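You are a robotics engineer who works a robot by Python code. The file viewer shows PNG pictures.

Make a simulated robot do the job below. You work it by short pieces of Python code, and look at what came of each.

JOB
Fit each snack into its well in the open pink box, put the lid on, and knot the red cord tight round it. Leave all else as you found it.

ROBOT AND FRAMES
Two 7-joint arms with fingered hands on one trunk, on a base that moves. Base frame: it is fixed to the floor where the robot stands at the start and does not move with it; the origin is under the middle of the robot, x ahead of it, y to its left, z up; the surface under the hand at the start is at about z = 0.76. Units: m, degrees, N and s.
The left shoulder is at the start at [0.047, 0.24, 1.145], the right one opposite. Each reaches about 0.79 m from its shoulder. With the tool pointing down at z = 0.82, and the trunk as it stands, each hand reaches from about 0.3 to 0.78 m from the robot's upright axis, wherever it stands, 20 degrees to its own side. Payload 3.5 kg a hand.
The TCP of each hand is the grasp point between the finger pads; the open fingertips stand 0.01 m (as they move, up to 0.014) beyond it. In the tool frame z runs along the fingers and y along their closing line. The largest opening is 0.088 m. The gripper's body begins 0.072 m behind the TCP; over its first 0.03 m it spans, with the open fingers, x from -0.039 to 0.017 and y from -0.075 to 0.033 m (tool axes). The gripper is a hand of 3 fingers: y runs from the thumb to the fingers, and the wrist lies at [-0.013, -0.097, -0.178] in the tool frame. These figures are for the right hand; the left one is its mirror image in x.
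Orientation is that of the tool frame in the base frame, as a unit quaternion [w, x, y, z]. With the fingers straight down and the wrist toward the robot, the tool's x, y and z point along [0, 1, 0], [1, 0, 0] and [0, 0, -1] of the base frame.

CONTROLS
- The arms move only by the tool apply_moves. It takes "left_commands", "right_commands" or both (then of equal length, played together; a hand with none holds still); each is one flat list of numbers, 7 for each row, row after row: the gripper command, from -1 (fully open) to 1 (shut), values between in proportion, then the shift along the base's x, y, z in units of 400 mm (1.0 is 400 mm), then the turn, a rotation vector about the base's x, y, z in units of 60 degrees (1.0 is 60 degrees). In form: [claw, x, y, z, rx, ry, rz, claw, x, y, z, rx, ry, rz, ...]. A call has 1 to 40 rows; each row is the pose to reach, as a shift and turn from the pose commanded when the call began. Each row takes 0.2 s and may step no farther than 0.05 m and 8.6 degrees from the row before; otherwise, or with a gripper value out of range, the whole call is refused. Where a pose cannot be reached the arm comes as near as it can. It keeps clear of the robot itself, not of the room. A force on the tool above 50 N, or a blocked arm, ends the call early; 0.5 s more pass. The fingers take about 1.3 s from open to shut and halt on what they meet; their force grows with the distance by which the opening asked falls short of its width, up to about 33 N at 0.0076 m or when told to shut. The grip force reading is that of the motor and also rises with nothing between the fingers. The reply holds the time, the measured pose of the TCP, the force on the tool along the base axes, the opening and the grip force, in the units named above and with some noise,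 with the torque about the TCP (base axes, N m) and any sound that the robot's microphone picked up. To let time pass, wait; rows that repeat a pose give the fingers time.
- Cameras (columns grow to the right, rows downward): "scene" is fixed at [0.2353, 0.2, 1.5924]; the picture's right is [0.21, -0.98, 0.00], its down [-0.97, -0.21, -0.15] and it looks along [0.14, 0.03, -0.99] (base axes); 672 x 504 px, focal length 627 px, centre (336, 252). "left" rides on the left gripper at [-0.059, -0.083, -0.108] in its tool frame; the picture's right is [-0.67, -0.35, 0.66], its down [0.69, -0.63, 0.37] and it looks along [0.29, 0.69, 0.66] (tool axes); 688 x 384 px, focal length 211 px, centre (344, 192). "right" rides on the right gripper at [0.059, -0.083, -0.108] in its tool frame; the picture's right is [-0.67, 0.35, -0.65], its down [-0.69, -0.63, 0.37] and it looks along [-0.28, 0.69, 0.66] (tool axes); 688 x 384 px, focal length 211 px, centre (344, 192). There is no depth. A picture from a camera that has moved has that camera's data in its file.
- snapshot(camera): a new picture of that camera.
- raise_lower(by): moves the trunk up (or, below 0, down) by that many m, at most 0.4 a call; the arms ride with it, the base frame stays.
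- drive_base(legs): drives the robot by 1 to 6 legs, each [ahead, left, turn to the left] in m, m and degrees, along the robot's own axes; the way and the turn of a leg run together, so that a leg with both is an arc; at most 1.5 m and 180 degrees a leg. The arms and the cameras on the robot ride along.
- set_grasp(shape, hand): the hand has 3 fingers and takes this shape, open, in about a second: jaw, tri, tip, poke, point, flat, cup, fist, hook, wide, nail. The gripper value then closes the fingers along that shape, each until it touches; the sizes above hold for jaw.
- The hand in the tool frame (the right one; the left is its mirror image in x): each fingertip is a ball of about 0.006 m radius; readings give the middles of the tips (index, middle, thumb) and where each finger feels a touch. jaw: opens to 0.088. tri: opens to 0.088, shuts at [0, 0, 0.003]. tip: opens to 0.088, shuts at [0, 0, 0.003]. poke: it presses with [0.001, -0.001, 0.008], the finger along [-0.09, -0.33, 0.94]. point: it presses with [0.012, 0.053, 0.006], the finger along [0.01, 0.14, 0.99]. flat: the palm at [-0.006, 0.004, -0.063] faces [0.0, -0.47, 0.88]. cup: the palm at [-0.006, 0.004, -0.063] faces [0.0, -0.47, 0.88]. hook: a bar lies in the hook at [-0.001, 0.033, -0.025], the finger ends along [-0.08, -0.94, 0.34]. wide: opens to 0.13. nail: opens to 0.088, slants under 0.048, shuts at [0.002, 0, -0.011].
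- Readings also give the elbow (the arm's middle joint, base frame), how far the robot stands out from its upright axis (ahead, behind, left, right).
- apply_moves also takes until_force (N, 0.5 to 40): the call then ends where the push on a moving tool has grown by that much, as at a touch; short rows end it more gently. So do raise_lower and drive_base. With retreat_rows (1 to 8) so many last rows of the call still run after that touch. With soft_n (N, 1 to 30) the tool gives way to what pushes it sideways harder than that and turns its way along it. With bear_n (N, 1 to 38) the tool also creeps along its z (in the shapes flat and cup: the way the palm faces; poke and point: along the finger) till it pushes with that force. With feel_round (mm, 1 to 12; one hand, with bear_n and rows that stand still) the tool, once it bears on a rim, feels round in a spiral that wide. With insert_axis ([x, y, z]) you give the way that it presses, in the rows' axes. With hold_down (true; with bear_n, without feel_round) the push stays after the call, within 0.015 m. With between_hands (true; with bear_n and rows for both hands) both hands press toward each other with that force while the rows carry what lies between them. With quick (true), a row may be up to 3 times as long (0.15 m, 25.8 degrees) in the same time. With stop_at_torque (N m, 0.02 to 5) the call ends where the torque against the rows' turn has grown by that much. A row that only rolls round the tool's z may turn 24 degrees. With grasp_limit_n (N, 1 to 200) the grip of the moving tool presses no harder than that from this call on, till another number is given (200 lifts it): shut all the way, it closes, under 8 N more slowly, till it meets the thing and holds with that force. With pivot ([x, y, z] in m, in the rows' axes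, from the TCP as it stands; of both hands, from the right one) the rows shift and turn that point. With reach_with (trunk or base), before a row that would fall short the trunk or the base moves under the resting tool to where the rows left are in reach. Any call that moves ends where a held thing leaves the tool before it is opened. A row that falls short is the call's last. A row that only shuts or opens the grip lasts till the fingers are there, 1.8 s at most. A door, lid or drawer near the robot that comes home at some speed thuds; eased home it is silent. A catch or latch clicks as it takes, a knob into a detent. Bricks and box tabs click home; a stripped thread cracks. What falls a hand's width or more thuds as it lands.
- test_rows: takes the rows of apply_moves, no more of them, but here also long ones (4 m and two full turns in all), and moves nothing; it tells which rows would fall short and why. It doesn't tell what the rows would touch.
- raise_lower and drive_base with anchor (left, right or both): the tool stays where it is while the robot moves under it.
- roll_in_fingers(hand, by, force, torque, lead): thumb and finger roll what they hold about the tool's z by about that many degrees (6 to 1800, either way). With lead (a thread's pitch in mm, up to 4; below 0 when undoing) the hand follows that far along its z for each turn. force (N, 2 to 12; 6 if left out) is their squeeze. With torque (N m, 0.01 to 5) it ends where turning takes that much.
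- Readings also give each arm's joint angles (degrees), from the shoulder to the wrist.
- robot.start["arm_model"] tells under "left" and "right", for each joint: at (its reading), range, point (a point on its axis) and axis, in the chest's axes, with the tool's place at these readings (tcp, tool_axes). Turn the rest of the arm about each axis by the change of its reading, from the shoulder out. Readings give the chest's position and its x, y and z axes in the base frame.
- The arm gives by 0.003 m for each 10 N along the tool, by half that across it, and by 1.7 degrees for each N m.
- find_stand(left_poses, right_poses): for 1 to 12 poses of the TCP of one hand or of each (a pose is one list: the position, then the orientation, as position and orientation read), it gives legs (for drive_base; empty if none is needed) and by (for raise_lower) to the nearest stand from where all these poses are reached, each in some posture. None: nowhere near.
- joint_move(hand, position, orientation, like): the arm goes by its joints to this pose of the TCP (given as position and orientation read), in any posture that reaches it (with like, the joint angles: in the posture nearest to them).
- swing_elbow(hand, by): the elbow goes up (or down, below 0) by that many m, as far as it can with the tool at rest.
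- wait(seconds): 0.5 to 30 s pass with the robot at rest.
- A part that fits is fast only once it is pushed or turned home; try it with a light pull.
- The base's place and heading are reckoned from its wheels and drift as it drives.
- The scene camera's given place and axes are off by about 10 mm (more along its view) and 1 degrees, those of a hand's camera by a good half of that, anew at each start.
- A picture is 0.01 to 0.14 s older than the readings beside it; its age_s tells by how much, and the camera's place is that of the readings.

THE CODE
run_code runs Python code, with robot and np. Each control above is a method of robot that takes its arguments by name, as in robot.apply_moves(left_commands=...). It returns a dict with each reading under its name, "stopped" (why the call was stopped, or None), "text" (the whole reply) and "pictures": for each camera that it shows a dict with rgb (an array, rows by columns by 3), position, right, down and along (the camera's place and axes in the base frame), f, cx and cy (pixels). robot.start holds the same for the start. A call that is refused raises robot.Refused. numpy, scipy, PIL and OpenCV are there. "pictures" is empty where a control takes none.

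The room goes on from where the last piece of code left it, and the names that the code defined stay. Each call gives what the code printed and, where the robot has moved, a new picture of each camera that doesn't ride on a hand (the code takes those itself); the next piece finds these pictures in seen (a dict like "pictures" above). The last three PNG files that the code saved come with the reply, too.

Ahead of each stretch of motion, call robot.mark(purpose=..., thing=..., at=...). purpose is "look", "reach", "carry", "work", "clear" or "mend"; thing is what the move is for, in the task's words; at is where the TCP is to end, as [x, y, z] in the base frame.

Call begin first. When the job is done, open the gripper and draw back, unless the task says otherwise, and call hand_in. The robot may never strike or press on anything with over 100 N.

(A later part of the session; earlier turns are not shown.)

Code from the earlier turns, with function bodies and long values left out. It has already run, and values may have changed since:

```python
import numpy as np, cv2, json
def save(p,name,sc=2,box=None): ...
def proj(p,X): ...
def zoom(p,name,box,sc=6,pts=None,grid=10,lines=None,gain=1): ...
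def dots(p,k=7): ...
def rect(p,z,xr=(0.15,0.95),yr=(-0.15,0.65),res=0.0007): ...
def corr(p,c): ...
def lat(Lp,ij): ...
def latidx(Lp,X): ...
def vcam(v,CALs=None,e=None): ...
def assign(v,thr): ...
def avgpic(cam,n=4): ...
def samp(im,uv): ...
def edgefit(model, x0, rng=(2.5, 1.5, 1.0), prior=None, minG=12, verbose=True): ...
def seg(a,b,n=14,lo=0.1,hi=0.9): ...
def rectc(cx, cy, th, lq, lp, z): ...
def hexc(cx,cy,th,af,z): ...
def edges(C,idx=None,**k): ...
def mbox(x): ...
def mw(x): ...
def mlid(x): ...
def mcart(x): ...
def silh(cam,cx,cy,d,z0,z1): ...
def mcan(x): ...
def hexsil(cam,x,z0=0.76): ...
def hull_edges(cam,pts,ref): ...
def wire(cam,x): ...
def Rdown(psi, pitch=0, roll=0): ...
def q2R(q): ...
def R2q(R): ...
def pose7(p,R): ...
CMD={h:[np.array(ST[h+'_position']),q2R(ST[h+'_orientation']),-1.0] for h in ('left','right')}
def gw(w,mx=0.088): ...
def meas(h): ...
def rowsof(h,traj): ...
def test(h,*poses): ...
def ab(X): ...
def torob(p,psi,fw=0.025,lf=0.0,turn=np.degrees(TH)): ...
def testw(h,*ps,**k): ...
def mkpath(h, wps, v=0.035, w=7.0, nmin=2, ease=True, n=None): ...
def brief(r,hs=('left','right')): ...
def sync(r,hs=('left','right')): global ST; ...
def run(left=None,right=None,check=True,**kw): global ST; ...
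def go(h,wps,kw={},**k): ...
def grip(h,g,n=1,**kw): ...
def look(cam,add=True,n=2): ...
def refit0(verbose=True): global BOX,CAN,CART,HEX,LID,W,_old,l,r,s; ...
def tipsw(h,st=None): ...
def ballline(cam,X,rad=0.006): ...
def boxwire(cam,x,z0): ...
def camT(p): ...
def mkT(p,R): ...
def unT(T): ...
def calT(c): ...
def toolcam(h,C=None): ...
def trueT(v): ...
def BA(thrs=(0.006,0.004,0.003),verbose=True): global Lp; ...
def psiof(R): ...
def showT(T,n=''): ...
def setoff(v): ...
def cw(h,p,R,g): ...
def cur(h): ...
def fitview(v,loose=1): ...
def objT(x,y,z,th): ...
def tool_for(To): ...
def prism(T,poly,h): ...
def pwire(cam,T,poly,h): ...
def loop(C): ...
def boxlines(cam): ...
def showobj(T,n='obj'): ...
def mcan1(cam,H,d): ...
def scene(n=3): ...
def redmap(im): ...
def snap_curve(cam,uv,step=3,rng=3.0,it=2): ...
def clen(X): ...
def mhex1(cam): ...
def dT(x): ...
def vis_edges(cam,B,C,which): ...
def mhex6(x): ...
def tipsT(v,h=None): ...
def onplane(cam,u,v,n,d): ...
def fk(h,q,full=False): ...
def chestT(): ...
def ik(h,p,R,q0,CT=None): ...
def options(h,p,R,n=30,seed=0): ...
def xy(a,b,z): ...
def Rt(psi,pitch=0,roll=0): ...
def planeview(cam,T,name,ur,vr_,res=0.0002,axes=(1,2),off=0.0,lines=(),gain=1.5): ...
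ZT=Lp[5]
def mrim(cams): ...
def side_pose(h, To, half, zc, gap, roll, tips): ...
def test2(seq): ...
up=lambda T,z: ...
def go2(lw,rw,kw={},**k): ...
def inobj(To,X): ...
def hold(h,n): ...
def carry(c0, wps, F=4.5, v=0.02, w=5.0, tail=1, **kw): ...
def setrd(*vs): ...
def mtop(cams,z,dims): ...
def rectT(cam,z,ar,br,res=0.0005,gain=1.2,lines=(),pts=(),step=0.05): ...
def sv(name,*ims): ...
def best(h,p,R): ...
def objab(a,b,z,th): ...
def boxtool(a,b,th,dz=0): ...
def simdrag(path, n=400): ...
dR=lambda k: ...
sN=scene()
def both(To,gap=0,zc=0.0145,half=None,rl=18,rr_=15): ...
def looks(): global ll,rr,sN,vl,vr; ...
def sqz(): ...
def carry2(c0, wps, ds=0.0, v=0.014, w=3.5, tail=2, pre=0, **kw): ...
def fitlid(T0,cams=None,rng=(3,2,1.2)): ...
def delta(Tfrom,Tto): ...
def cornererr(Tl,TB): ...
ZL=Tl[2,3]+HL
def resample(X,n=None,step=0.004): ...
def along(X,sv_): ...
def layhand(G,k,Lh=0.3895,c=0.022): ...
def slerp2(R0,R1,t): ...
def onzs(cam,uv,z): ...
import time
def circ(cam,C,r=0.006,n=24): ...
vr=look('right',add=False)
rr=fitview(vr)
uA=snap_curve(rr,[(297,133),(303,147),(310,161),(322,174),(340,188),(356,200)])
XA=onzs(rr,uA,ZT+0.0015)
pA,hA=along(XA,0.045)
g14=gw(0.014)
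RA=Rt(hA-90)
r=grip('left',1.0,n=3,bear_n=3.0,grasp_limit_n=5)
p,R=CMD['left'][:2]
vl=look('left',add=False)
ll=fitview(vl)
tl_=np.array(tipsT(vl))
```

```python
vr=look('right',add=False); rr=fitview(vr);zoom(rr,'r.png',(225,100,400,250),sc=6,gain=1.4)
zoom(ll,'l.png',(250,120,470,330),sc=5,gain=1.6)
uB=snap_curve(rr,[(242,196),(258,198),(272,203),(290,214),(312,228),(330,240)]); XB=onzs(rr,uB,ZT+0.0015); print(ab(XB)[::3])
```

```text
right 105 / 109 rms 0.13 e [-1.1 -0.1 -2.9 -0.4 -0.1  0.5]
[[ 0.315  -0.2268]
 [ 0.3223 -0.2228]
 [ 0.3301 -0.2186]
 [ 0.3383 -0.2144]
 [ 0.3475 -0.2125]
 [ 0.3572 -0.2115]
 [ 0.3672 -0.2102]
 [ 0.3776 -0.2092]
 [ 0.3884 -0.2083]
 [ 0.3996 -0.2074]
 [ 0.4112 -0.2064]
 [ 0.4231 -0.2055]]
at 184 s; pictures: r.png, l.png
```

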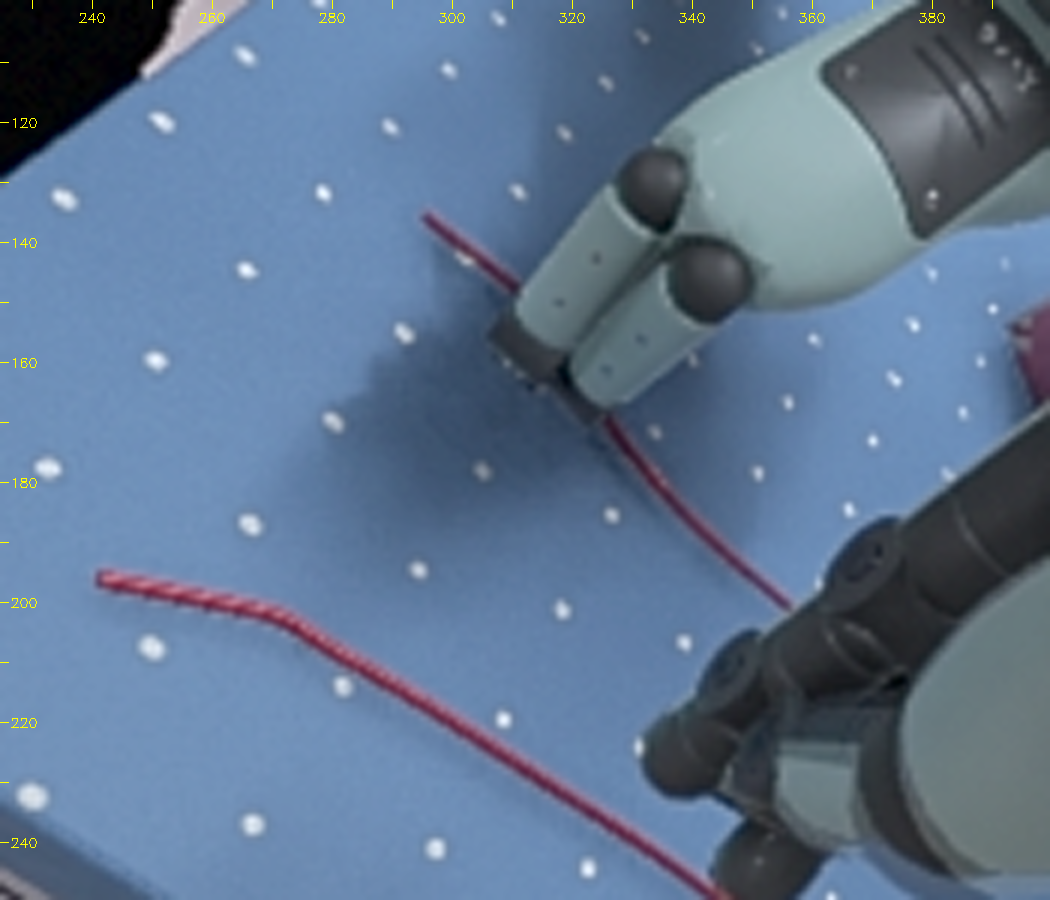

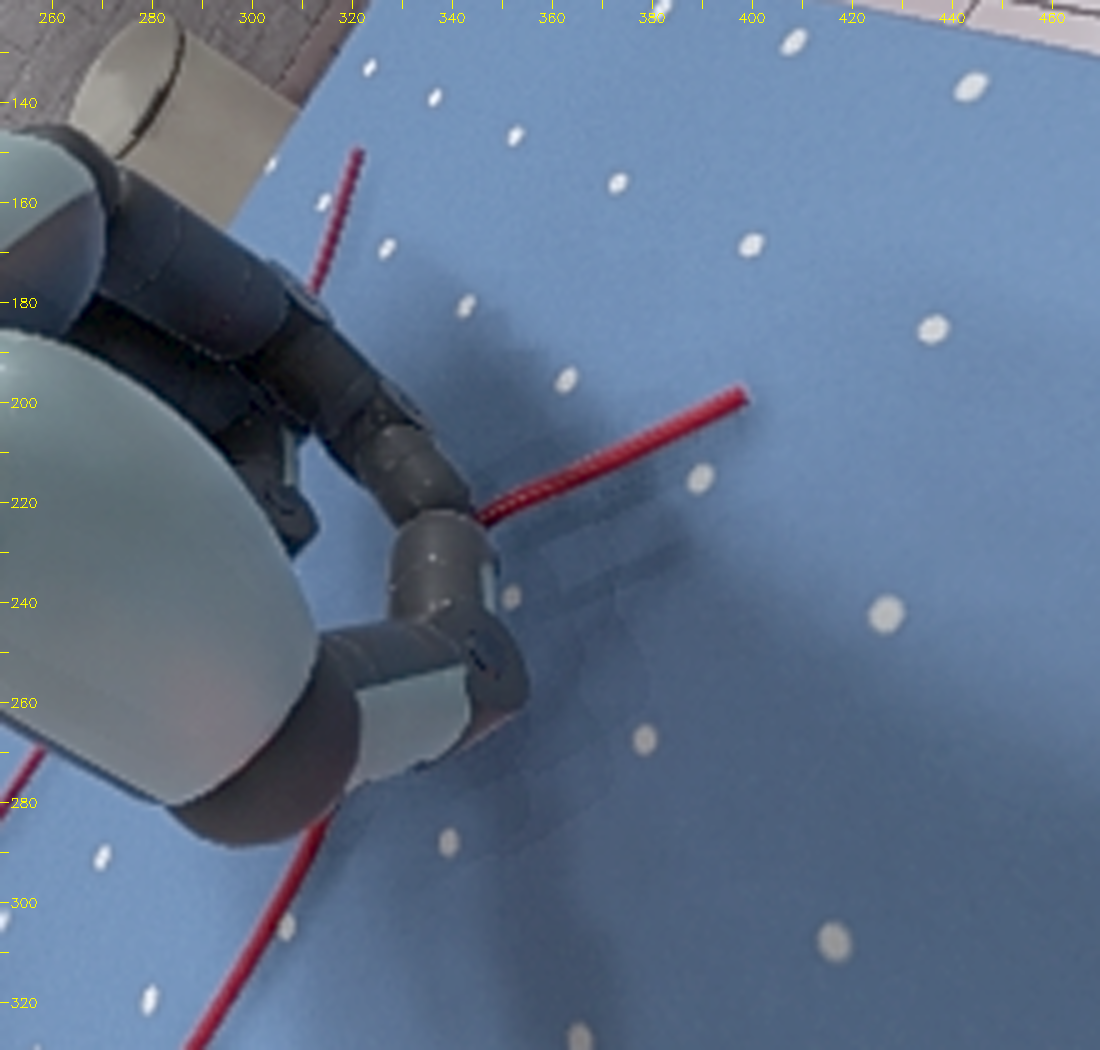

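```python
setoff(vl); setoff(vr)
pB,hB=along(XB,0.046); print(ab(pB),hB)
robot.mark(purpose='reach',thing='red cord',at=list(pB+[0,0,-0.004]))
r=robot.set_grasp(shape='nail',hand='right'); ST=r; CMD['right'][2]=-1.0
RB=Rt(hB+90)
lw=[cw('left',xy(0.362,-0.10,ZT+0.05),Rt(-98),1.0),cw('left',xy(0.39,-0.04,ZT+0.10),Rt(-85),1.0)]
rw=[cw('right',xy(0.365,-0.225,ZT+0.055),Rt(92),g14),cw('right',xy(*ab(pB),ZT+0.006),RB,g14)]
go2(lw,rw,v=0.018)
time.sleep(0.3)
looks(); setoff(vl); setoff(vr)
print(ab(tipsT(vr)),np.array(tipsT(vr))[:,2]-ZT)
save(rr,'r.png'); save(ll,'l.png')
```

```text
off left [-0.2289 -0.425  -0.0177] [ 0.1651 -0.0285 -0.1913]
off right [-2.7175 -0.962  -2.147 ] [-0.1805 -0.0655  0.0358]
[ 0.3576 -0.2114] 7.0017255687761235
t 188.4 stopped: None
left [0.3736 0.1257 0.8598] psi -60.0 z [ 0.003  0.003 -1.   ] F [0.4, -0.7, -0.8] T [-0.02, 0.01, -0.05] w 0.0 gf 4.5
   tips [[-0.0033, 0.0035, -0.0103], [0.0076, -0.0013, -0.0486], [-0.0016, -0.0068, -0.0118]] q [47.2, 25.0, -51.6, 109.9, 81.3, -84.8, 13.0] elbow [0.1338, 0.4097, 0.9684]
right [ 0.4134 -0.0432  0.7661] psi 121.3 z [-0.004  0.001 -1.   ] F [0.1, 0.5, -0.8] T [-0.01, -0.02, 0.07] w 0.0129 gf 0.1
   tips [[0.0025, 0.0132, -0.0103], [-0.0067, -0.0023, -0.0402], [0.002, -0.0133, -0.0127]] q [32.7, 69.1, -58.8, 111.7, 109.8, -53.6, -50.8] elbow [0.3871, -0.3711, 1.0647]
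  > left joints allow a turn about the tool's z of: [250.0, -90.0]
  > right joints allow a turn about the tool's z of: [170.0, -140.0]
left 106 / 107 rms 0.15 e [-0.9  0.8  0.7  0.7  1.1  0.7]
right 59 / 61 rms 0.13 e [-1.  -1.8 -1.3 -0.9 -0.6 -0.8]
off left [ 1.1538 -1.2509 -0.5874] [ 0.261  -0.1439 -0.079 ]
off right [-2.7759 -2.2248 -2.6454] [ 0.0325  0.081  -0.2644]
[[ 0.353  -0.1998]
 [ 0.364  -0.2142]
 [ 0.3566 -0.2261]] [0.0159 0.0457 0.0181]
at 189 s; pictures: scene, r.png, l.png
```

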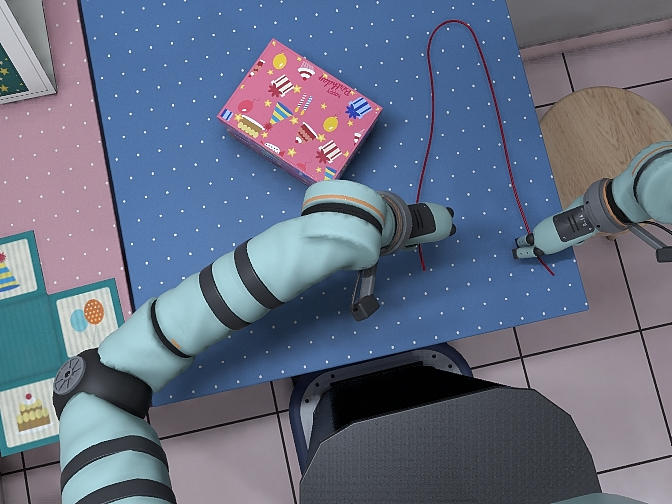

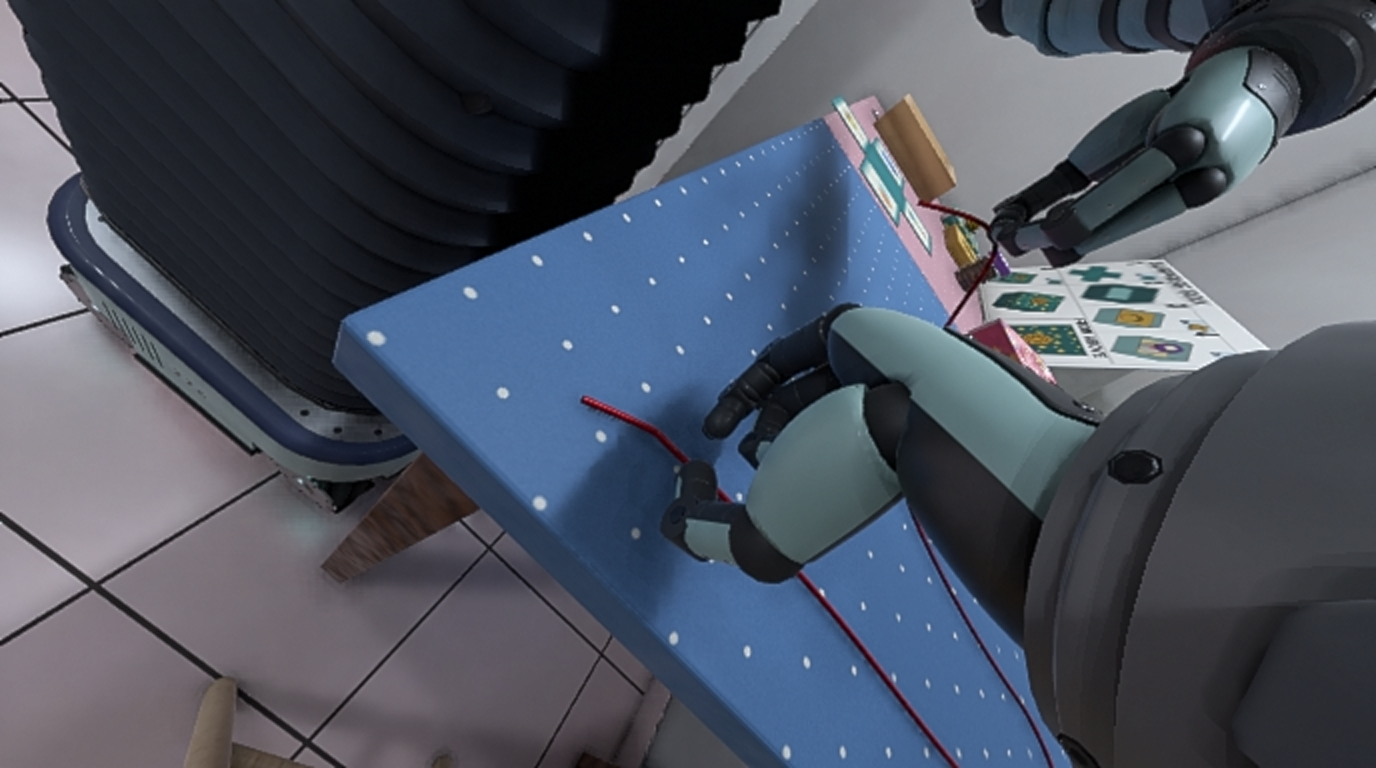

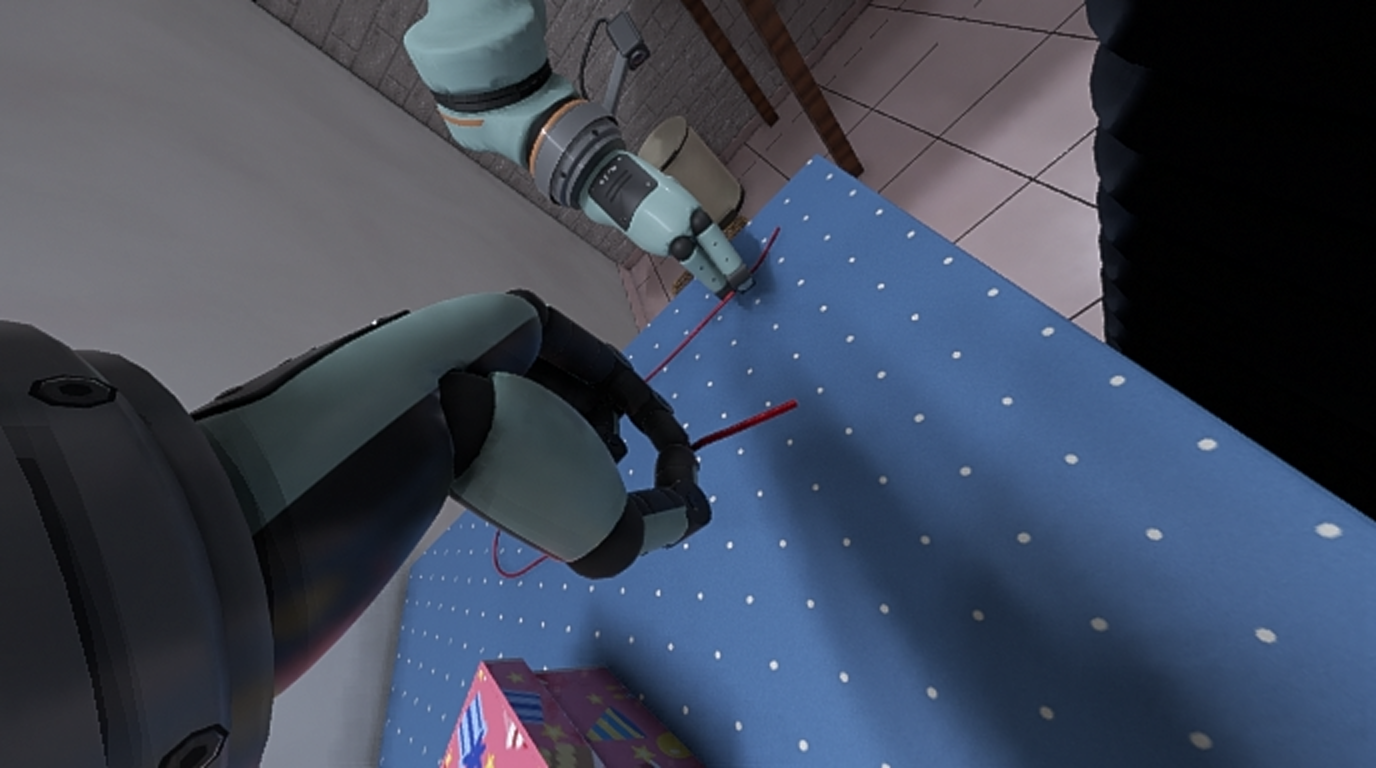

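```python
def nailpick(h,a,b,R,zs,lim=5,lift=0.016,show=True):
    go(h,[cw(h,xy(a,b,zs-0.001),R,g14)],v=0.006)
    r=go(h,[cw(h,xy(a,b,zs-0.009),R,g14)],v=0.002,ease=False,kw=dict(until_force=2.5))
    r=grip(h,1.0,n=2,bear_n=3.0,grasp_limit_n=lim)
    p,R_=CMD[h][:2]
    go(h,[(p+[0,0,lift],R_,1.0)],v=0.007)
    v=look(h,add=False); c=fitview(v); t=np.array(tipsT(v)); print(ab(t),t[:,2]-zs)
    if show: zoom(c,h[0]+'.png',(250,150,440,310),sc=5,gain=1.8)
    return v,c
robot.mark(purpose='reach',thing='red cord',at=list(pB+[0,0,-0.004]))
vr,rr=nailpick('right',*ab(pB),RB,ZT)
vl=look('left',add=False); ll=fitview(vl); zoom(ll,'l.png',(320,90,420,190),sc=8,gain=1.4)
```

```text
t 189.3 stopped: None
right [ 0.4148 -0.0425  0.7599] psi 121.9 z [ 0.005 -0.003 -1.   ] F [0.2, 0.3, -0.6] T [-0.01, 0.02, -0.06] w 0.0129 gf 0.1
   tips [[0.0025, 0.0132, -0.0103], [-0.0067, -0.0023, -0.0402], [0.0018, -0.0134, -0.0116]] q [33.0, 68.0, -59.3, 110.8, 108.7, -53.9, -50.7] elbow [0.3893, -0.3657, 1.059]
  > right joints allow a turn about the tool's z of: [170.0, -140.0]
t 190.8 stopped: stopped in row 5 (right hand): the force on the tool changed by as much as was asked; the commanded pose now lies on the row's line, as far along as the tool got
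right [ 0.4151 -0.0424  0.7563] psi 121.8 z [ 0.005 -0.003 -1.   ] F [-0.1, 0.0, 0.8] T [-0.02, 0.03, -0.01] w 0.013 gf 0.0
   tips [[0.002, 0.0128, -0.0111], [-0.0067, -0.0023, -0.0402], [0.0022, -0.0127, -0.0119]] q [32.8, 67.4, -59.4, 110.0, 108.5, -53.7, -51.2] elbow [0.3901, -0.3629, 1.0566]
  > right_touch: [[0.0055, 0.0095, -0.0043], -, -]
  > right joints allow a turn about the tool's z of: [160.0, -140.0]
  > stopped in row 5 (right hand): the force on the tool changed by as much as was asked; the commanded pose now lies on the row's line, as far along as the tool got
t 192.3 stopped: None
right [ 0.4148 -0.0424  0.7565] psi 121.8 z [ 0.005 -0.003 -1.   ] F [1.5, 0.7, 6.0] T [0.01, 0.03, -0.01] w 0.0001 gf 5.2
   tips [[0.0034, 0.0042, -0.0101], [-0.0064, -0.003, -0.0409], [0.0029, -0.0052, -0.0111]] q [32.7, 67.4, -59.3, 110.1, 108.5, -53.6, -51.2] elbow [0.3901, -0.3629, 1.0566]
  > left_mean force: [0.34, 0.09, -0.02]
  > right_mean force: [1.0, 0.66, 4.6]
  > right_touch: [[0.006, 0.0044, -0.0032], -, [0.0005, -0.0017, -0.0039]]
  > right joints allow a turn about the tool's z of: [160.0, -140.0]
t 193.7 stopped: None
right [ 0.4131 -0.0417  0.7709] psi 121.9 z [ 0.005 -0.003 -1.   ] F [0.3, 0.5, 0.6] T [-0.02, -0.01, -0.05] w 0.0001 gf 4.8
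   tips [[0.0034, 0.0042, -0.0101], [-0.0071, -0.002, -0.0472], [0.0033, -0.0047, -0.0112]] q [33.6, 69.1, -58.9, 112.5, 109.0, -54.3, -49.3] elbow [0.3936, -0.3715, 1.0666]
  > right joints allow a turn about the tool's z of: [170.0, -130.0]
right 58 / 58 rms 0.16 e [-1.4 -0.3 -1.4 -1.2 -0.7  1.1]
[[ 0.3549 -0.2061]
 [ 0.3659 -0.2107]
 [ 0.3561 -0.2149]] [0.0197 0.0568 0.0208]
left 106 / 108 rms 0.15 e [-0.9  0.7  0.6  0.7  1.1  0.9]
at 194 s; pictures: scene, r.png, l.png
```

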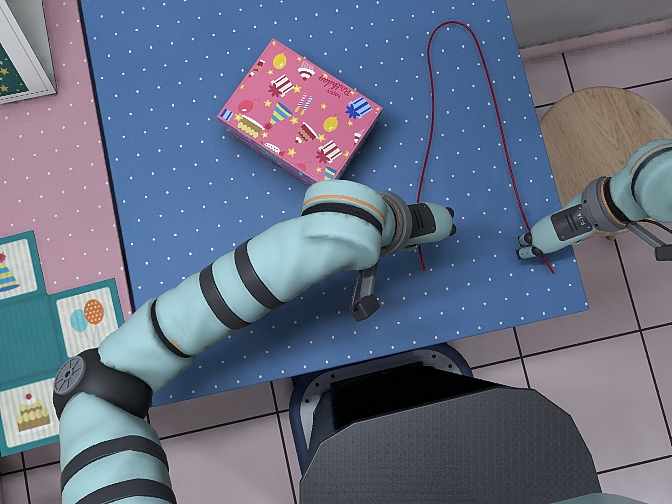

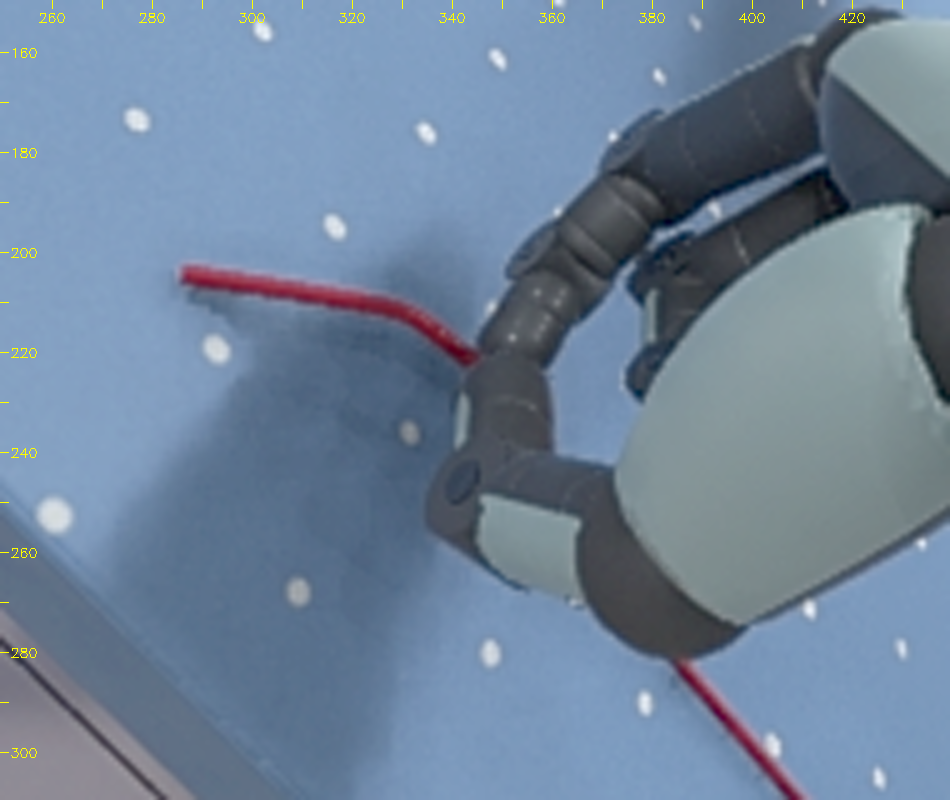

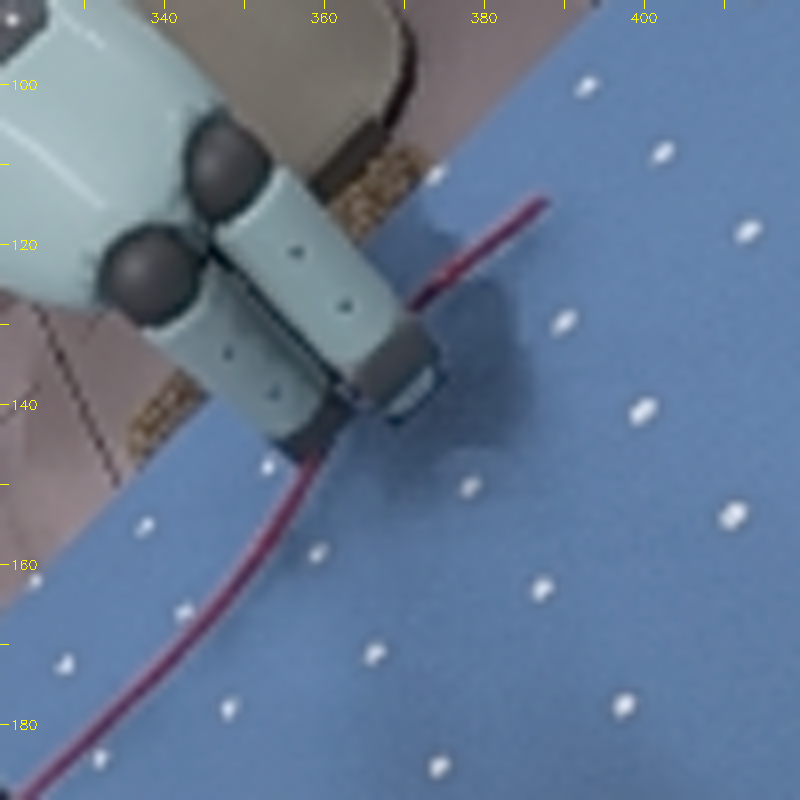

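```python
setoff(vl); setoff(vr)
S=np.array([0.495,-0.095])
robot.mark(purpose='carry',thing='red cord',at=list(xy(0.48,0.05,ZT+0.335)))
lw=[cw('left',xy(0.41,-0.01,ZT+0.20),Rt(-85),1.0),cw('left',xy(0.48,0.05,ZT+0.335),Rt(-80),1.0)]
rw=[cw('right',xy(0.39,-0.225,ZT+0.15),Rt(90),1.0),cw('right',xy(0.48,-0.24,ZT+0.335),Rt(80),1.0)]
go2(lw,rw,v=0.028)
time.sleep(1.0)
looks(); setoff(vl); setoff(vr)
save(rr,'r.png'); save(ll,'l.png'); save(sN,'scene.png')
```

```text
off left [ 1.1319 -1.4278 -0.6157] [ 0.2591 -0.1474 -0.1074]
off right [-1.0974  1.1727 -2.2451] [ 0.0119 -0.0955  0.0698]
t 197.1 stopped: None
left [0.416  0.2457 1.0959] psi -55.3 z [-0.003  0.003 -1.   ] F [-0.2, -0.4, 0.8] T [-0.01, 0.04, 0.01] w 0.0 gf 5.2
   tips [[-0.0033, 0.0035, -0.0103], [0.0076, -0.0013, -0.0486], [-0.0016, -0.0068, -0.0118]] q [75.5, 44.3, -37.3, 103.7, 123.0, -99.2, 20.4] elbow [0.1655, 0.486, 1.1423]
right [ 0.5365 -0.0192  1.0944] psi 104.7 z [-0.     0.002 -1.   ] F [0.6, -0.1, 0.1] T [-0.01, 0.0, 0.0] w 0.0001 gf 5.2
   tips [[0.0034, 0.0042, -0.0101], [-0.0071, -0.002, -0.0472], [0.0033, -0.0047, -0.0112]] q [70.2, 83.8, -46.0, 105.0, 147.8, -85.8, -16.2] elbow [0.4241, -0.3535, 1.2147]
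  > left joints allow a turn about the tool's z of: [50.0, -160.0]
  > right joints allow a turn about the tool's z of: [170.0, -30.0]
left 149 / 169 rms 0.09 e [ 0.6  0.1  0.5  0.3  1.2 -1.1]
right 133 / 156 rms 0.08 e [-0.4 -0.3 -1.1 -0.4  0.   0.7]
off left [ 1.8479 -1.4576 -1.2526] [ 0.3069  0.0324 -0.2907]
off right [-1.9743  0.5512 -4.542 ] [ 0.2133 -0.0564  0.1379]
at 201 s; pictures: scene, r.png, l.png, scene.png
```

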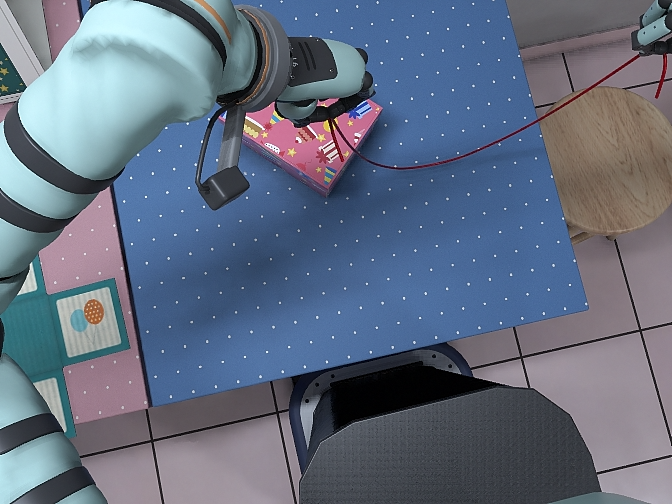

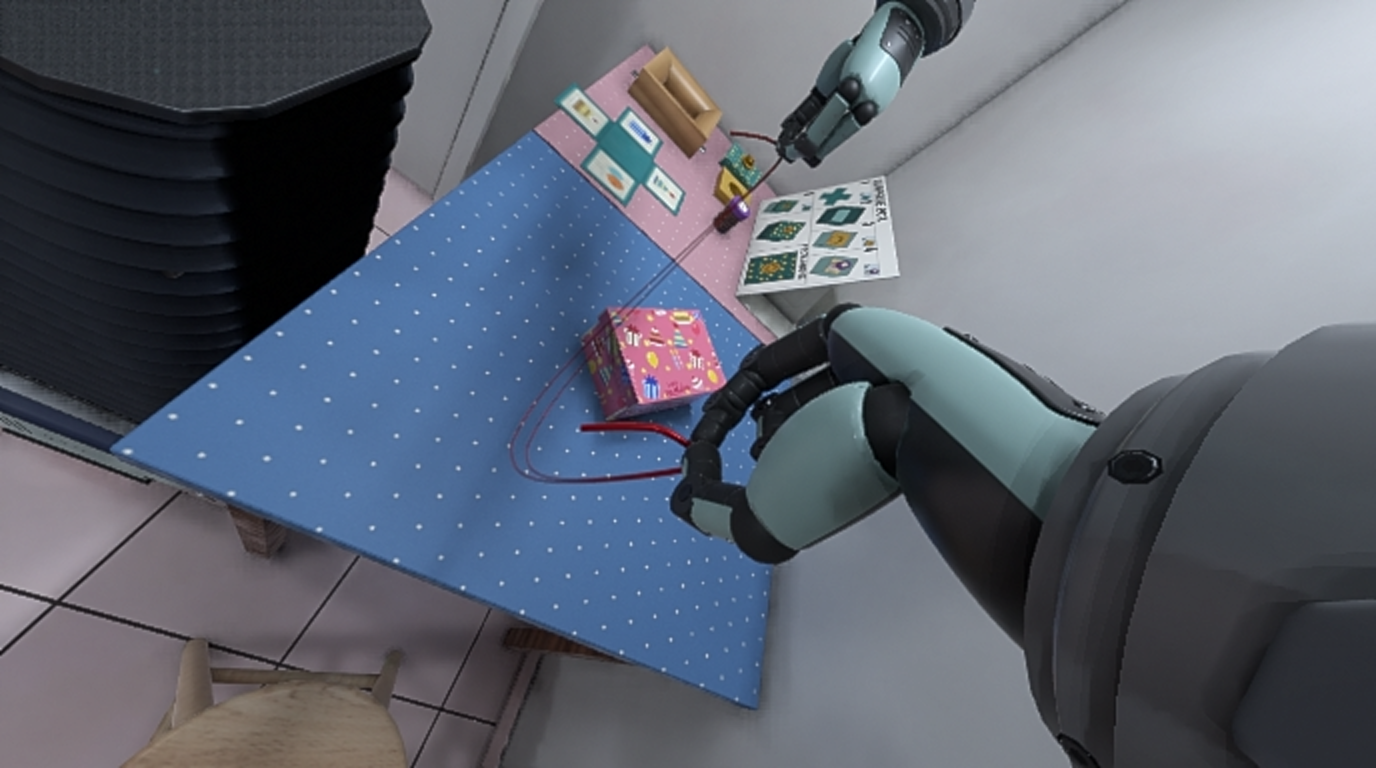

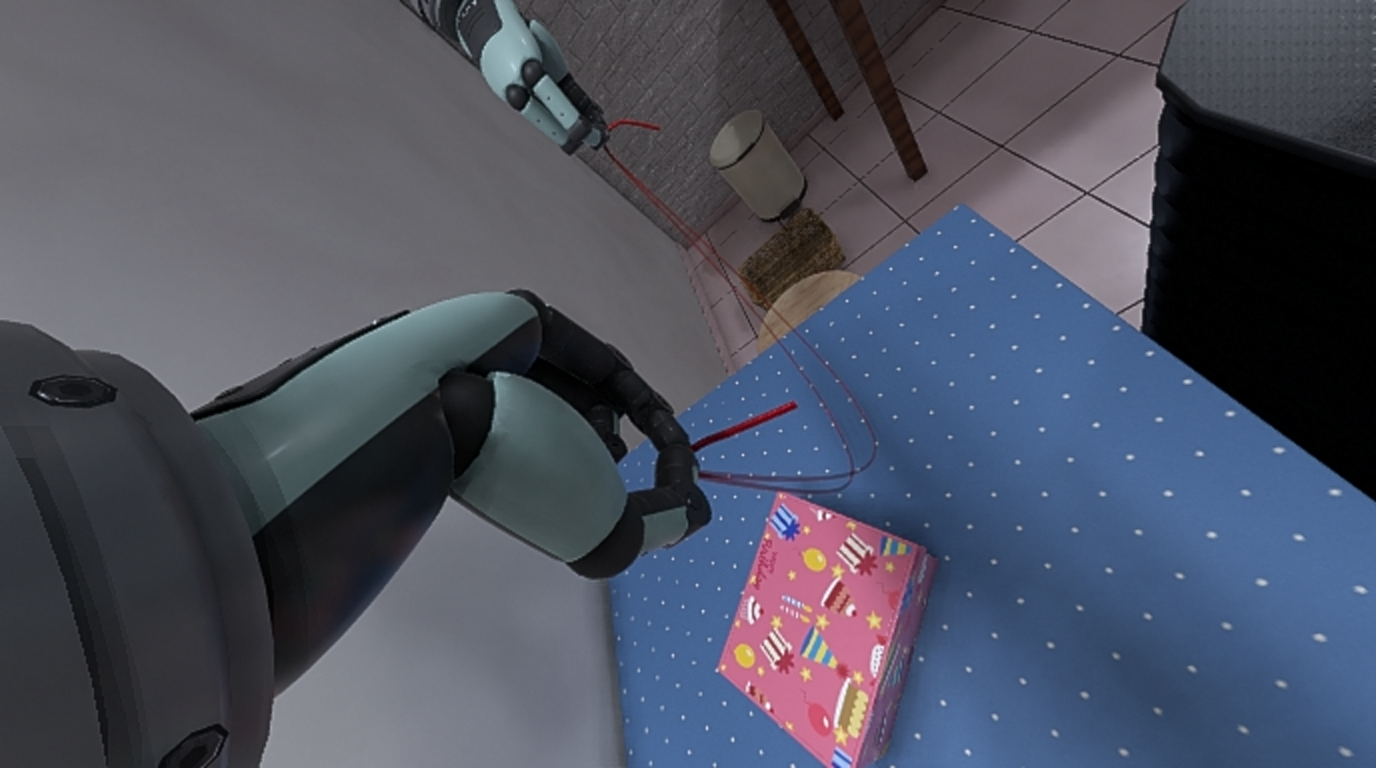

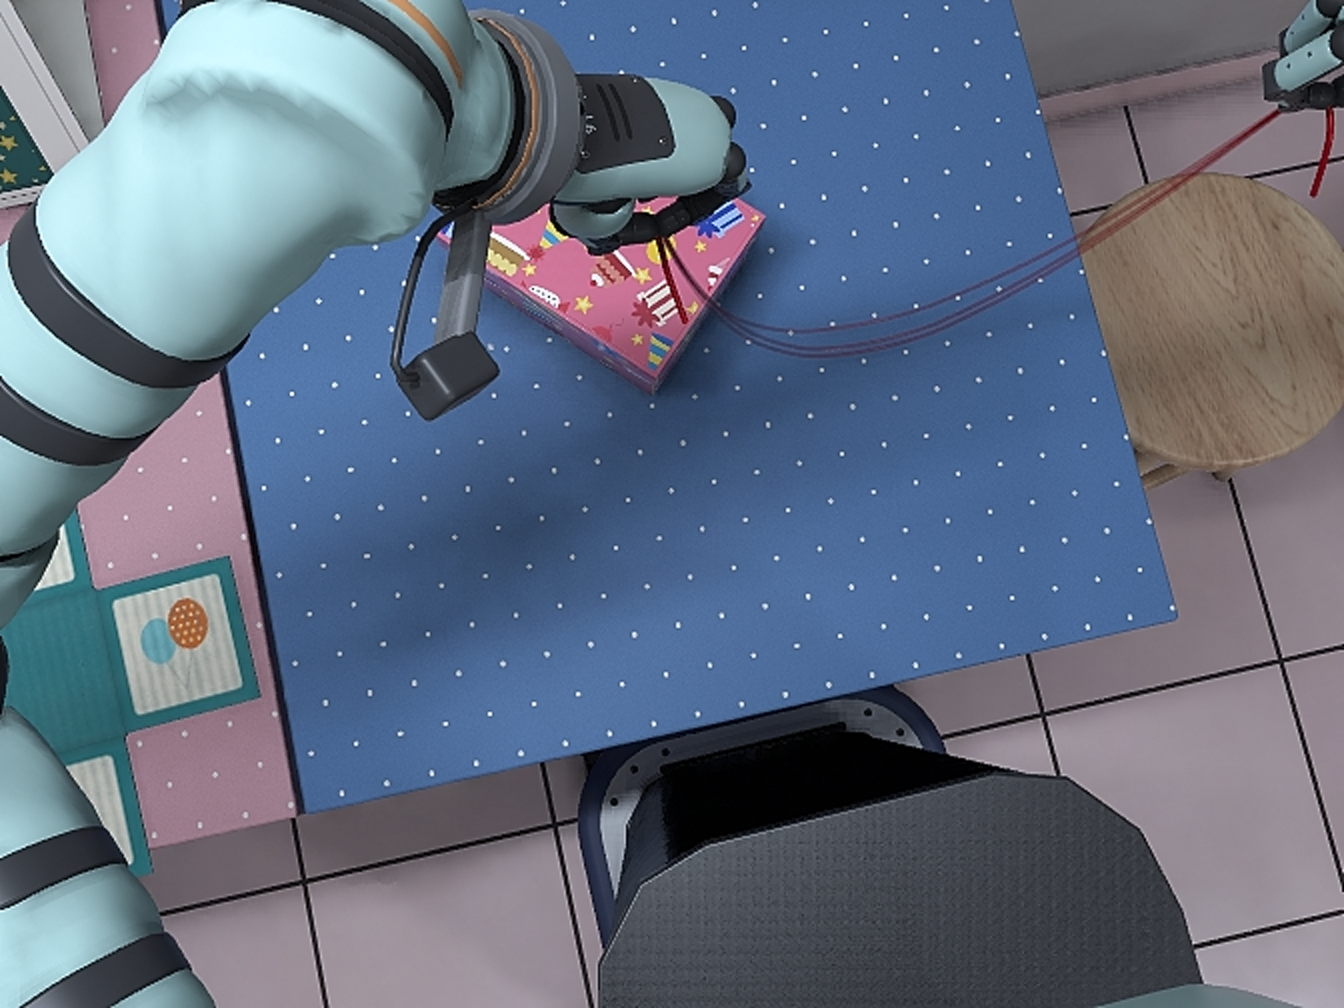

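```python
ims=[]
for i in range(6):
    q=robot.snapshot(camera='scene'); ims.append(np.asarray(q['pictures']['scene']['rgb'],float)); time.sleep(0.15)
save(np.mean(ims,0),'sw.png',sc=3,box=(300,60,620,220))
GA=np.array([[0.495,-0.095],[0.495,-0.03],[0.48,0.005],[0.452,0.045],[0.432,0.09],[0.41,0.135],[0.375,0.165],[0.33,0.175],[0.26,0.178]])
GB=np.array([[0.495,-0.095],[0.495,-0.16],[0.478,-0.2],[0.44,-0.217],[0.395,-0.205],[0.362,-0.17],[0.348,-0.12],[0.352,-0.06],[0.375,0.0]])
for G in (GA,GB):
    X,t=resample(G,400)
    for k in (0.06,0.12,0.18,0.24,0.30,0.3475,0.372,0.3875,0.4175):
        g=np.array([np.interp(k,t,X[:,i]) for i in range(2)]); g2=np.array([np.interp(k+0.01,t,X[:,i]) for i in range(2)])
        print(k,g.round(3),'hd %.0f'%np.degrees(np.arctan2(*(g2-g)[::-1])),layhand(G,k,0.372,0.018).round(3))
```

```text
0.06 [ 0.495 -0.035] hd 93 [0.473 0.025 0.295]
0.12 [0.471 0.019] hd 128 [0.437 0.069 0.235]
0.18 [0.44 0.07] hd 112 [0.419 0.121 0.175]
0.24 [0.416 0.126] hd 122 [0.384 0.163 0.115]
0.3 [0.373 0.166] hd 162 [0.336 0.174 0.056]
0.3475 [0.326 0.175] hd 176 [0.306 0.176 0.012]
0.372 [0.302 0.177] hd 177 [0.302 0.177 0.   ]
0.3875 [0.286 0.178] hd 178 [0.286 0.178 0.   ]
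code71:11: RuntimeWarning: invalid value encountered in divide
  X,t=resample(G,400); g=np.array([np.interp(k,t,X[:,i]) for i in range(2)]); g2=np.array([np.interp(min(k+0.04,t[-1]),t,X[:,i]) for i in range(2)]); tg=(g2-g)/np.linalg.norm(g2-g)
0.4175 [0.26  0.178] hd 0 [nan nan  0.]
0.06 [ 0.495 -0.155] hd -92 [ 0.476 -0.216  0.295]
0.12 [ 0.47  -0.207] hd -151 [ 0.411 -0.221  0.235]
0.18 [ 0.41  -0.211] hd 159 [ 0.363 -0.183  0.175]
0.24 [ 0.364 -0.174] hd 116 [ 0.347 -0.129  0.115]
0.3 [ 0.348 -0.117] hd 89 [ 0.35  -0.079  0.056]
0.3475 [ 0.351 -0.069] hd 84 [ 0.355 -0.05   0.012]
0.372 [ 0.355 -0.045] hd 73 [ 0.355 -0.045  0.   ]
0.3875 [ 0.36  -0.031] hd 67 [ 0.36  -0.031  0.   ]
0.4175 [ 0.373 -0.003] hd 61 [ 0.373 -0.003  0.   ]
at 202 s; pictures: sw.png
```

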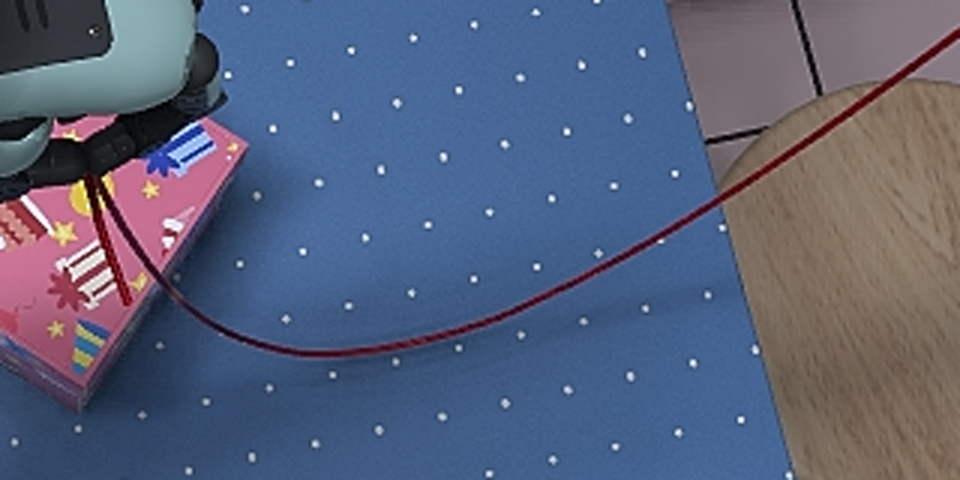

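```python
looks()
from scipy.optimize import least_squares
from scipy.interpolate import CubicSpline
def ptline(P,L):
    A=L[:-1];D=L[1:]-A; t=np.clip(((P[:,None]-A)*D).sum(-1)/((D*D).sum(-1)+1e-12),0,1); Q=A+t[...,None]*D; d=np.linalg.norm(P[:,None]-Q,axis=-1); i=d.argmin(1)
    e=P-Q[np.arange(len(P)),i]; n_=np.c_[-D[i,1],D[i,0]]; n_/=np.linalg.norm(n_,axis=1,keepdims=True)+1e-12
    return np.sign((e*n_).sum(1))*d.min(1)
def fit3d(X0,obs,nk=14,fix=(True,True),L=None,wsm=30):
    d=np.r_[0,np.cumsum(np.linalg.norm(np.diff(X0,axis=0),axis=1))]; t=np.linspace(0,d[-1],nk); C0=np.array([np.interp(t,d,X0[:,k]) for k in range(3)]).T
    u=np.linspace(0,1,nk); uu=np.linspace(0,1,160)
    def res(c):
        C=c.reshape(-1,3); X=CubicSpline(u,C)(uu); r=[ptline(uv,proj(cam,X)) for cam,uv in obs]
        sl=np.linalg.norm(np.diff(C,axis=0),axis=1); r.append((sl-sl.mean())*300); r.append((np.diff(C,3,axis=0)*wsm).ravel())
        if fix[0]: r.append((C[0]-C0[0])*1000)
        if fix[1]: r.append((C[-1]-C0[-1])*1000)
        if L: r.append([(np.linalg.norm(np.diff(X,axis=0),axis=1).sum()-L)*1000])
        return np.concatenate(r)
    so=least_squares(res,C0.ravel(),loss='soft_l1',max_nfev=40,x_scale=0.01); X=CubicSpline(u,so.x.reshape(-1,3))(uu)
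    print('rms',[round(float(np.sqrt(np.mean(ptline(uv,proj(cam,X))**2))),2) for cam,uv in obs],'len %.4f'%np.linalg.norm(np.diff(X,axis=0),axis=1).sum()); return X
def abz(X): X=np.asarray(X); return np.concatenate([ab(X),X[...,2:3]-ZT],-1)
def pinchpt(v): t=np.array(tipsT(v)); R=unT(trueT(v))[1]; return (t[0]+t[2])/2+R.apply([0,0,0.005])
PL,PR=pinchpt(vl),pinchpt(vr); print(abz(PL),abz(PR))
tt=np.linspace(-1,1,60); X0=PL[None]*(1-tt[:,None])/2+PR[None]*(1+tt[:,None])/2; X0[:,2]-=0.32*(1-np.cosh(2.5*tt)/np.cosh(2.5))/(1-1/np.cosh(2.5))
zoom(rr,'r.png',(230,50,420,270),sc=4,lines=[proj(rr,X0)]); zoom(ll,'l.png',(280,40,470,270),sc=4,lines=[proj(ll,X0)])
```

```text
left 151 / 172 rms 0.09 e [ 0.6  0.1  0.5  0.3  1.2 -1.1]
right 134 / 163 rms 0.09 e [-0.3 -0.3 -1.1 -0.5 -0.2  0.6]
[0.478  0.0509 0.3404] [ 0.4756 -0.2398  0.3384]
at 202 s; pictures: r.png, l.png
```

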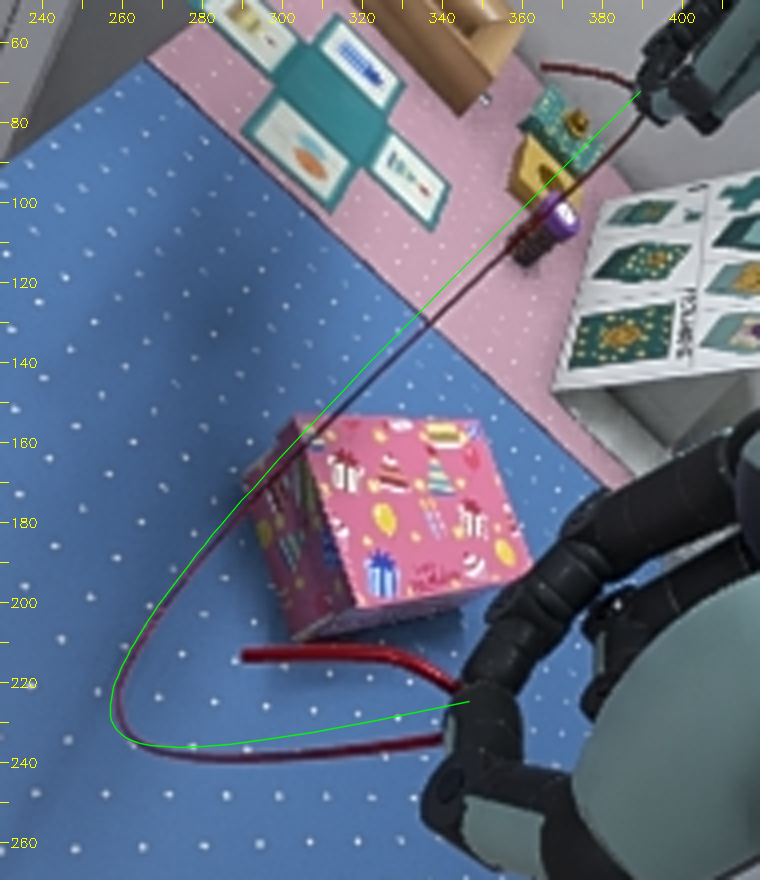

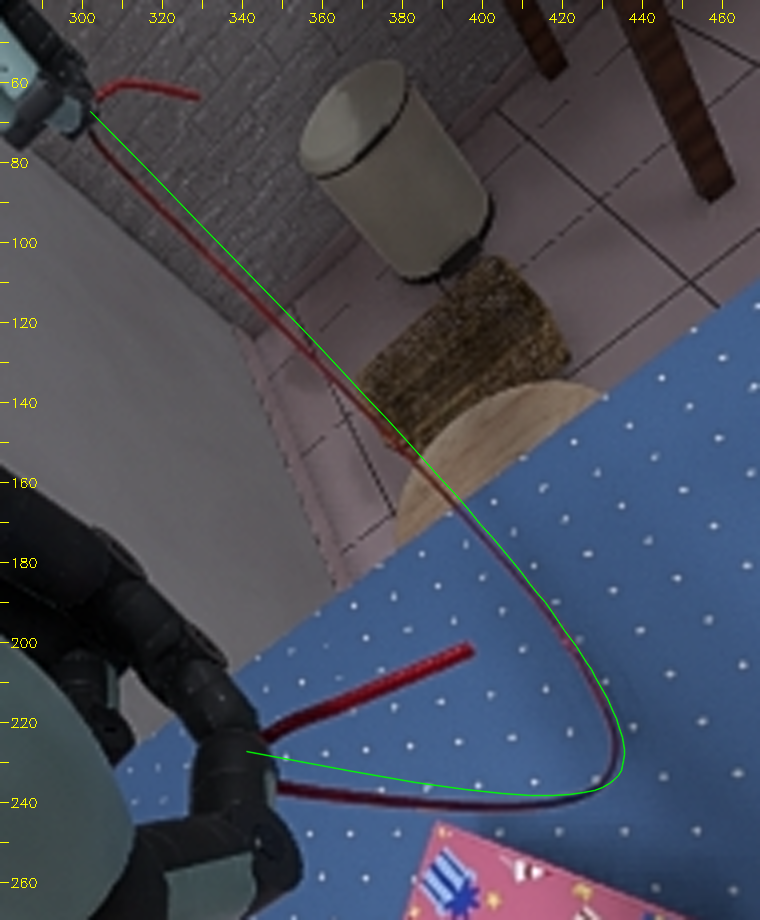

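```python
GA=np.array([[0.495,-0.095],[0.495,-0.03],[0.483,0.005],[0.46,0.045],[0.447,0.09],[0.434,0.14],[0.407,0.178],[0.367,0.197],[0.32,0.205],[0.24,0.21]])
GB=np.array([[0.495,-0.095],[0.495,-0.16],[0.478,-0.2],[0.44,-0.217],[0.395,-0.205],[0.362,-0.17],[0.348,-0.12],[0.352,-0.06],[0.375,0.0],[0.39,0.03]])
ks=[0.06,0.12,0.18,0.24,0.30,0.345,0.372]
psL=[-80,-80,-80,-80,-85,-95,-98]; psR=[80,80,70,55,40,25,20]
for k,a_,b_ in zip(ks,psL,psR):
    A_=layhand(GA,k,0.372,0.018); B_=layhand(GB,k,0.372,0.018)
    print(k,A_.round(3),best('left',xy(A_[0],A_[1],ZT+A_[2]),Rt(a_)),'|',B_.round(3),best('right',xy(B_[0],B_[1],ZT+B_[2]),Rt(b_)))
print('picks')
for ps in (0,-20,-35,-50): print('L',ps,best('left',xy(0.355,-0.045,ZT-0.004),Rt(ps)))
for ps in (60,75,90): print('R',ps,best('right',xy(0.358,0.199,ZT-0.004),Rt(ps)))
for ps in (90,110,130): print('R tuck',ps,best('right',xy(0.51,-0.11,ZL),Rt(ps)),best('right',xy(0.495,-0.29,ZL+0.01),Rt(ps)))
for ps in (0,-20,-40): print('L line',ps,best('left',xy(0.495,0.06,ZL+0.10),Rt(ps)),best('left',xy(0.39,0.03,ZL+0.1),Rt(ps)))
```

```text
0.06 [0.477 0.026 0.295] m40 [  65   30  -27  104  114 -113   25] el1.06 | [ 0.476 -0.216  0.295] m30 [  51   63  -19  108  134 -104    2] el1.10
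0.12 [0.447 0.074 0.235] m30 [  51   37  -26  114  111 -108   19] el1.02 | [ 0.411 -0.221  0.235] m21 [ 33  70 -16 123 127 -90  -3] el1.09
0.18 [0.438 0.129 0.175] m28 [ 44  52 -33 116 108 -88   2] el1.04 | [ 0.363 -0.183  0.175] m7 [ 21  63 -17 137 102 -84  13] el1.04
0.24 [0.412 0.176 0.115] m27 [ 30  56 -30 117 105 -81 -11] el1.02 | [ 0.347 -0.129  0.115] m3 [ 18  50 -31 141  71 -88  36] el0.97
0.3 [0.367 0.196 0.056] m26 [ 17  54 -27 118 101 -80 -24] el0.99 | [ 0.35  -0.079  0.056] m10 [ 22  41 -50 134  45 -88  58] el0.94
0.345 [0.339 0.202 0.014] m30 [ 12  51 -28 114 103 -83 -38] el0.97 | [ 0.356 -0.051  0.014] m19 [ 22  32 -58 125  30 -93  76] el0.91
0.372 [0.333 0.203 0.   ] m32 [ 12  50 -29 112 103 -84 -42] el0.97 | [ 0.355 -0.045  0.   ] m22 [ 21  30 -59 122  26 -95  82] el0.91
picks
L 0 m36 [  45   13  -80  106   42 -119  132] el0.94
L -20 m34 [  36   17  -72  110   29 -100   96] el0.92
L -35 m33 [ 35  21 -69 111  31 -87  75] el0.92
L -50 m34 [ 29  20 -61 110  37 -79  47] el0.91
R 60 m25 [ 67   2 -89  82  45 -59  67] el1.01
R 75 m27 [ 67   4 -88  79  56 -49  41] el1.02
R 90 m26 [ 78   3 -97  74  77 -33  15] el1.06
R tuck 90 m56 [ 46  39 -39  88 107 -86 -26] el1.00 m40 [ 33  54 -22  86 124 -99 -41] el1.02
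R tuck 110 m45 [  51   34  -38   78  119 -101  -41] el1.01 m30 [  41   53  -29   77  134 -112  -53] el1.03
R tuck 130 m35 [  57   31  -42   68  129 -115  -53] el1.02 m21 [  48   50  -36   71  143 -127  -62] el1.04
L line 0 m28 [  49   22  -38  116   67 -135  107] el0.98 m11 [  65   31  -65  133   91 -147  153] el1.05
L line -20 m27 [  50   32  -40  117   69 -112   81] el1.00 m10 [  45   25  -47  134   74 -137  106] el0.96
L line -40 m30 [ 51  36 -39 114  76 -97  54] el1.01 m10 [  50   36  -48  134   73 -109   78] el1.01
at 202 s; pictures: none, as the robot has not moved
```

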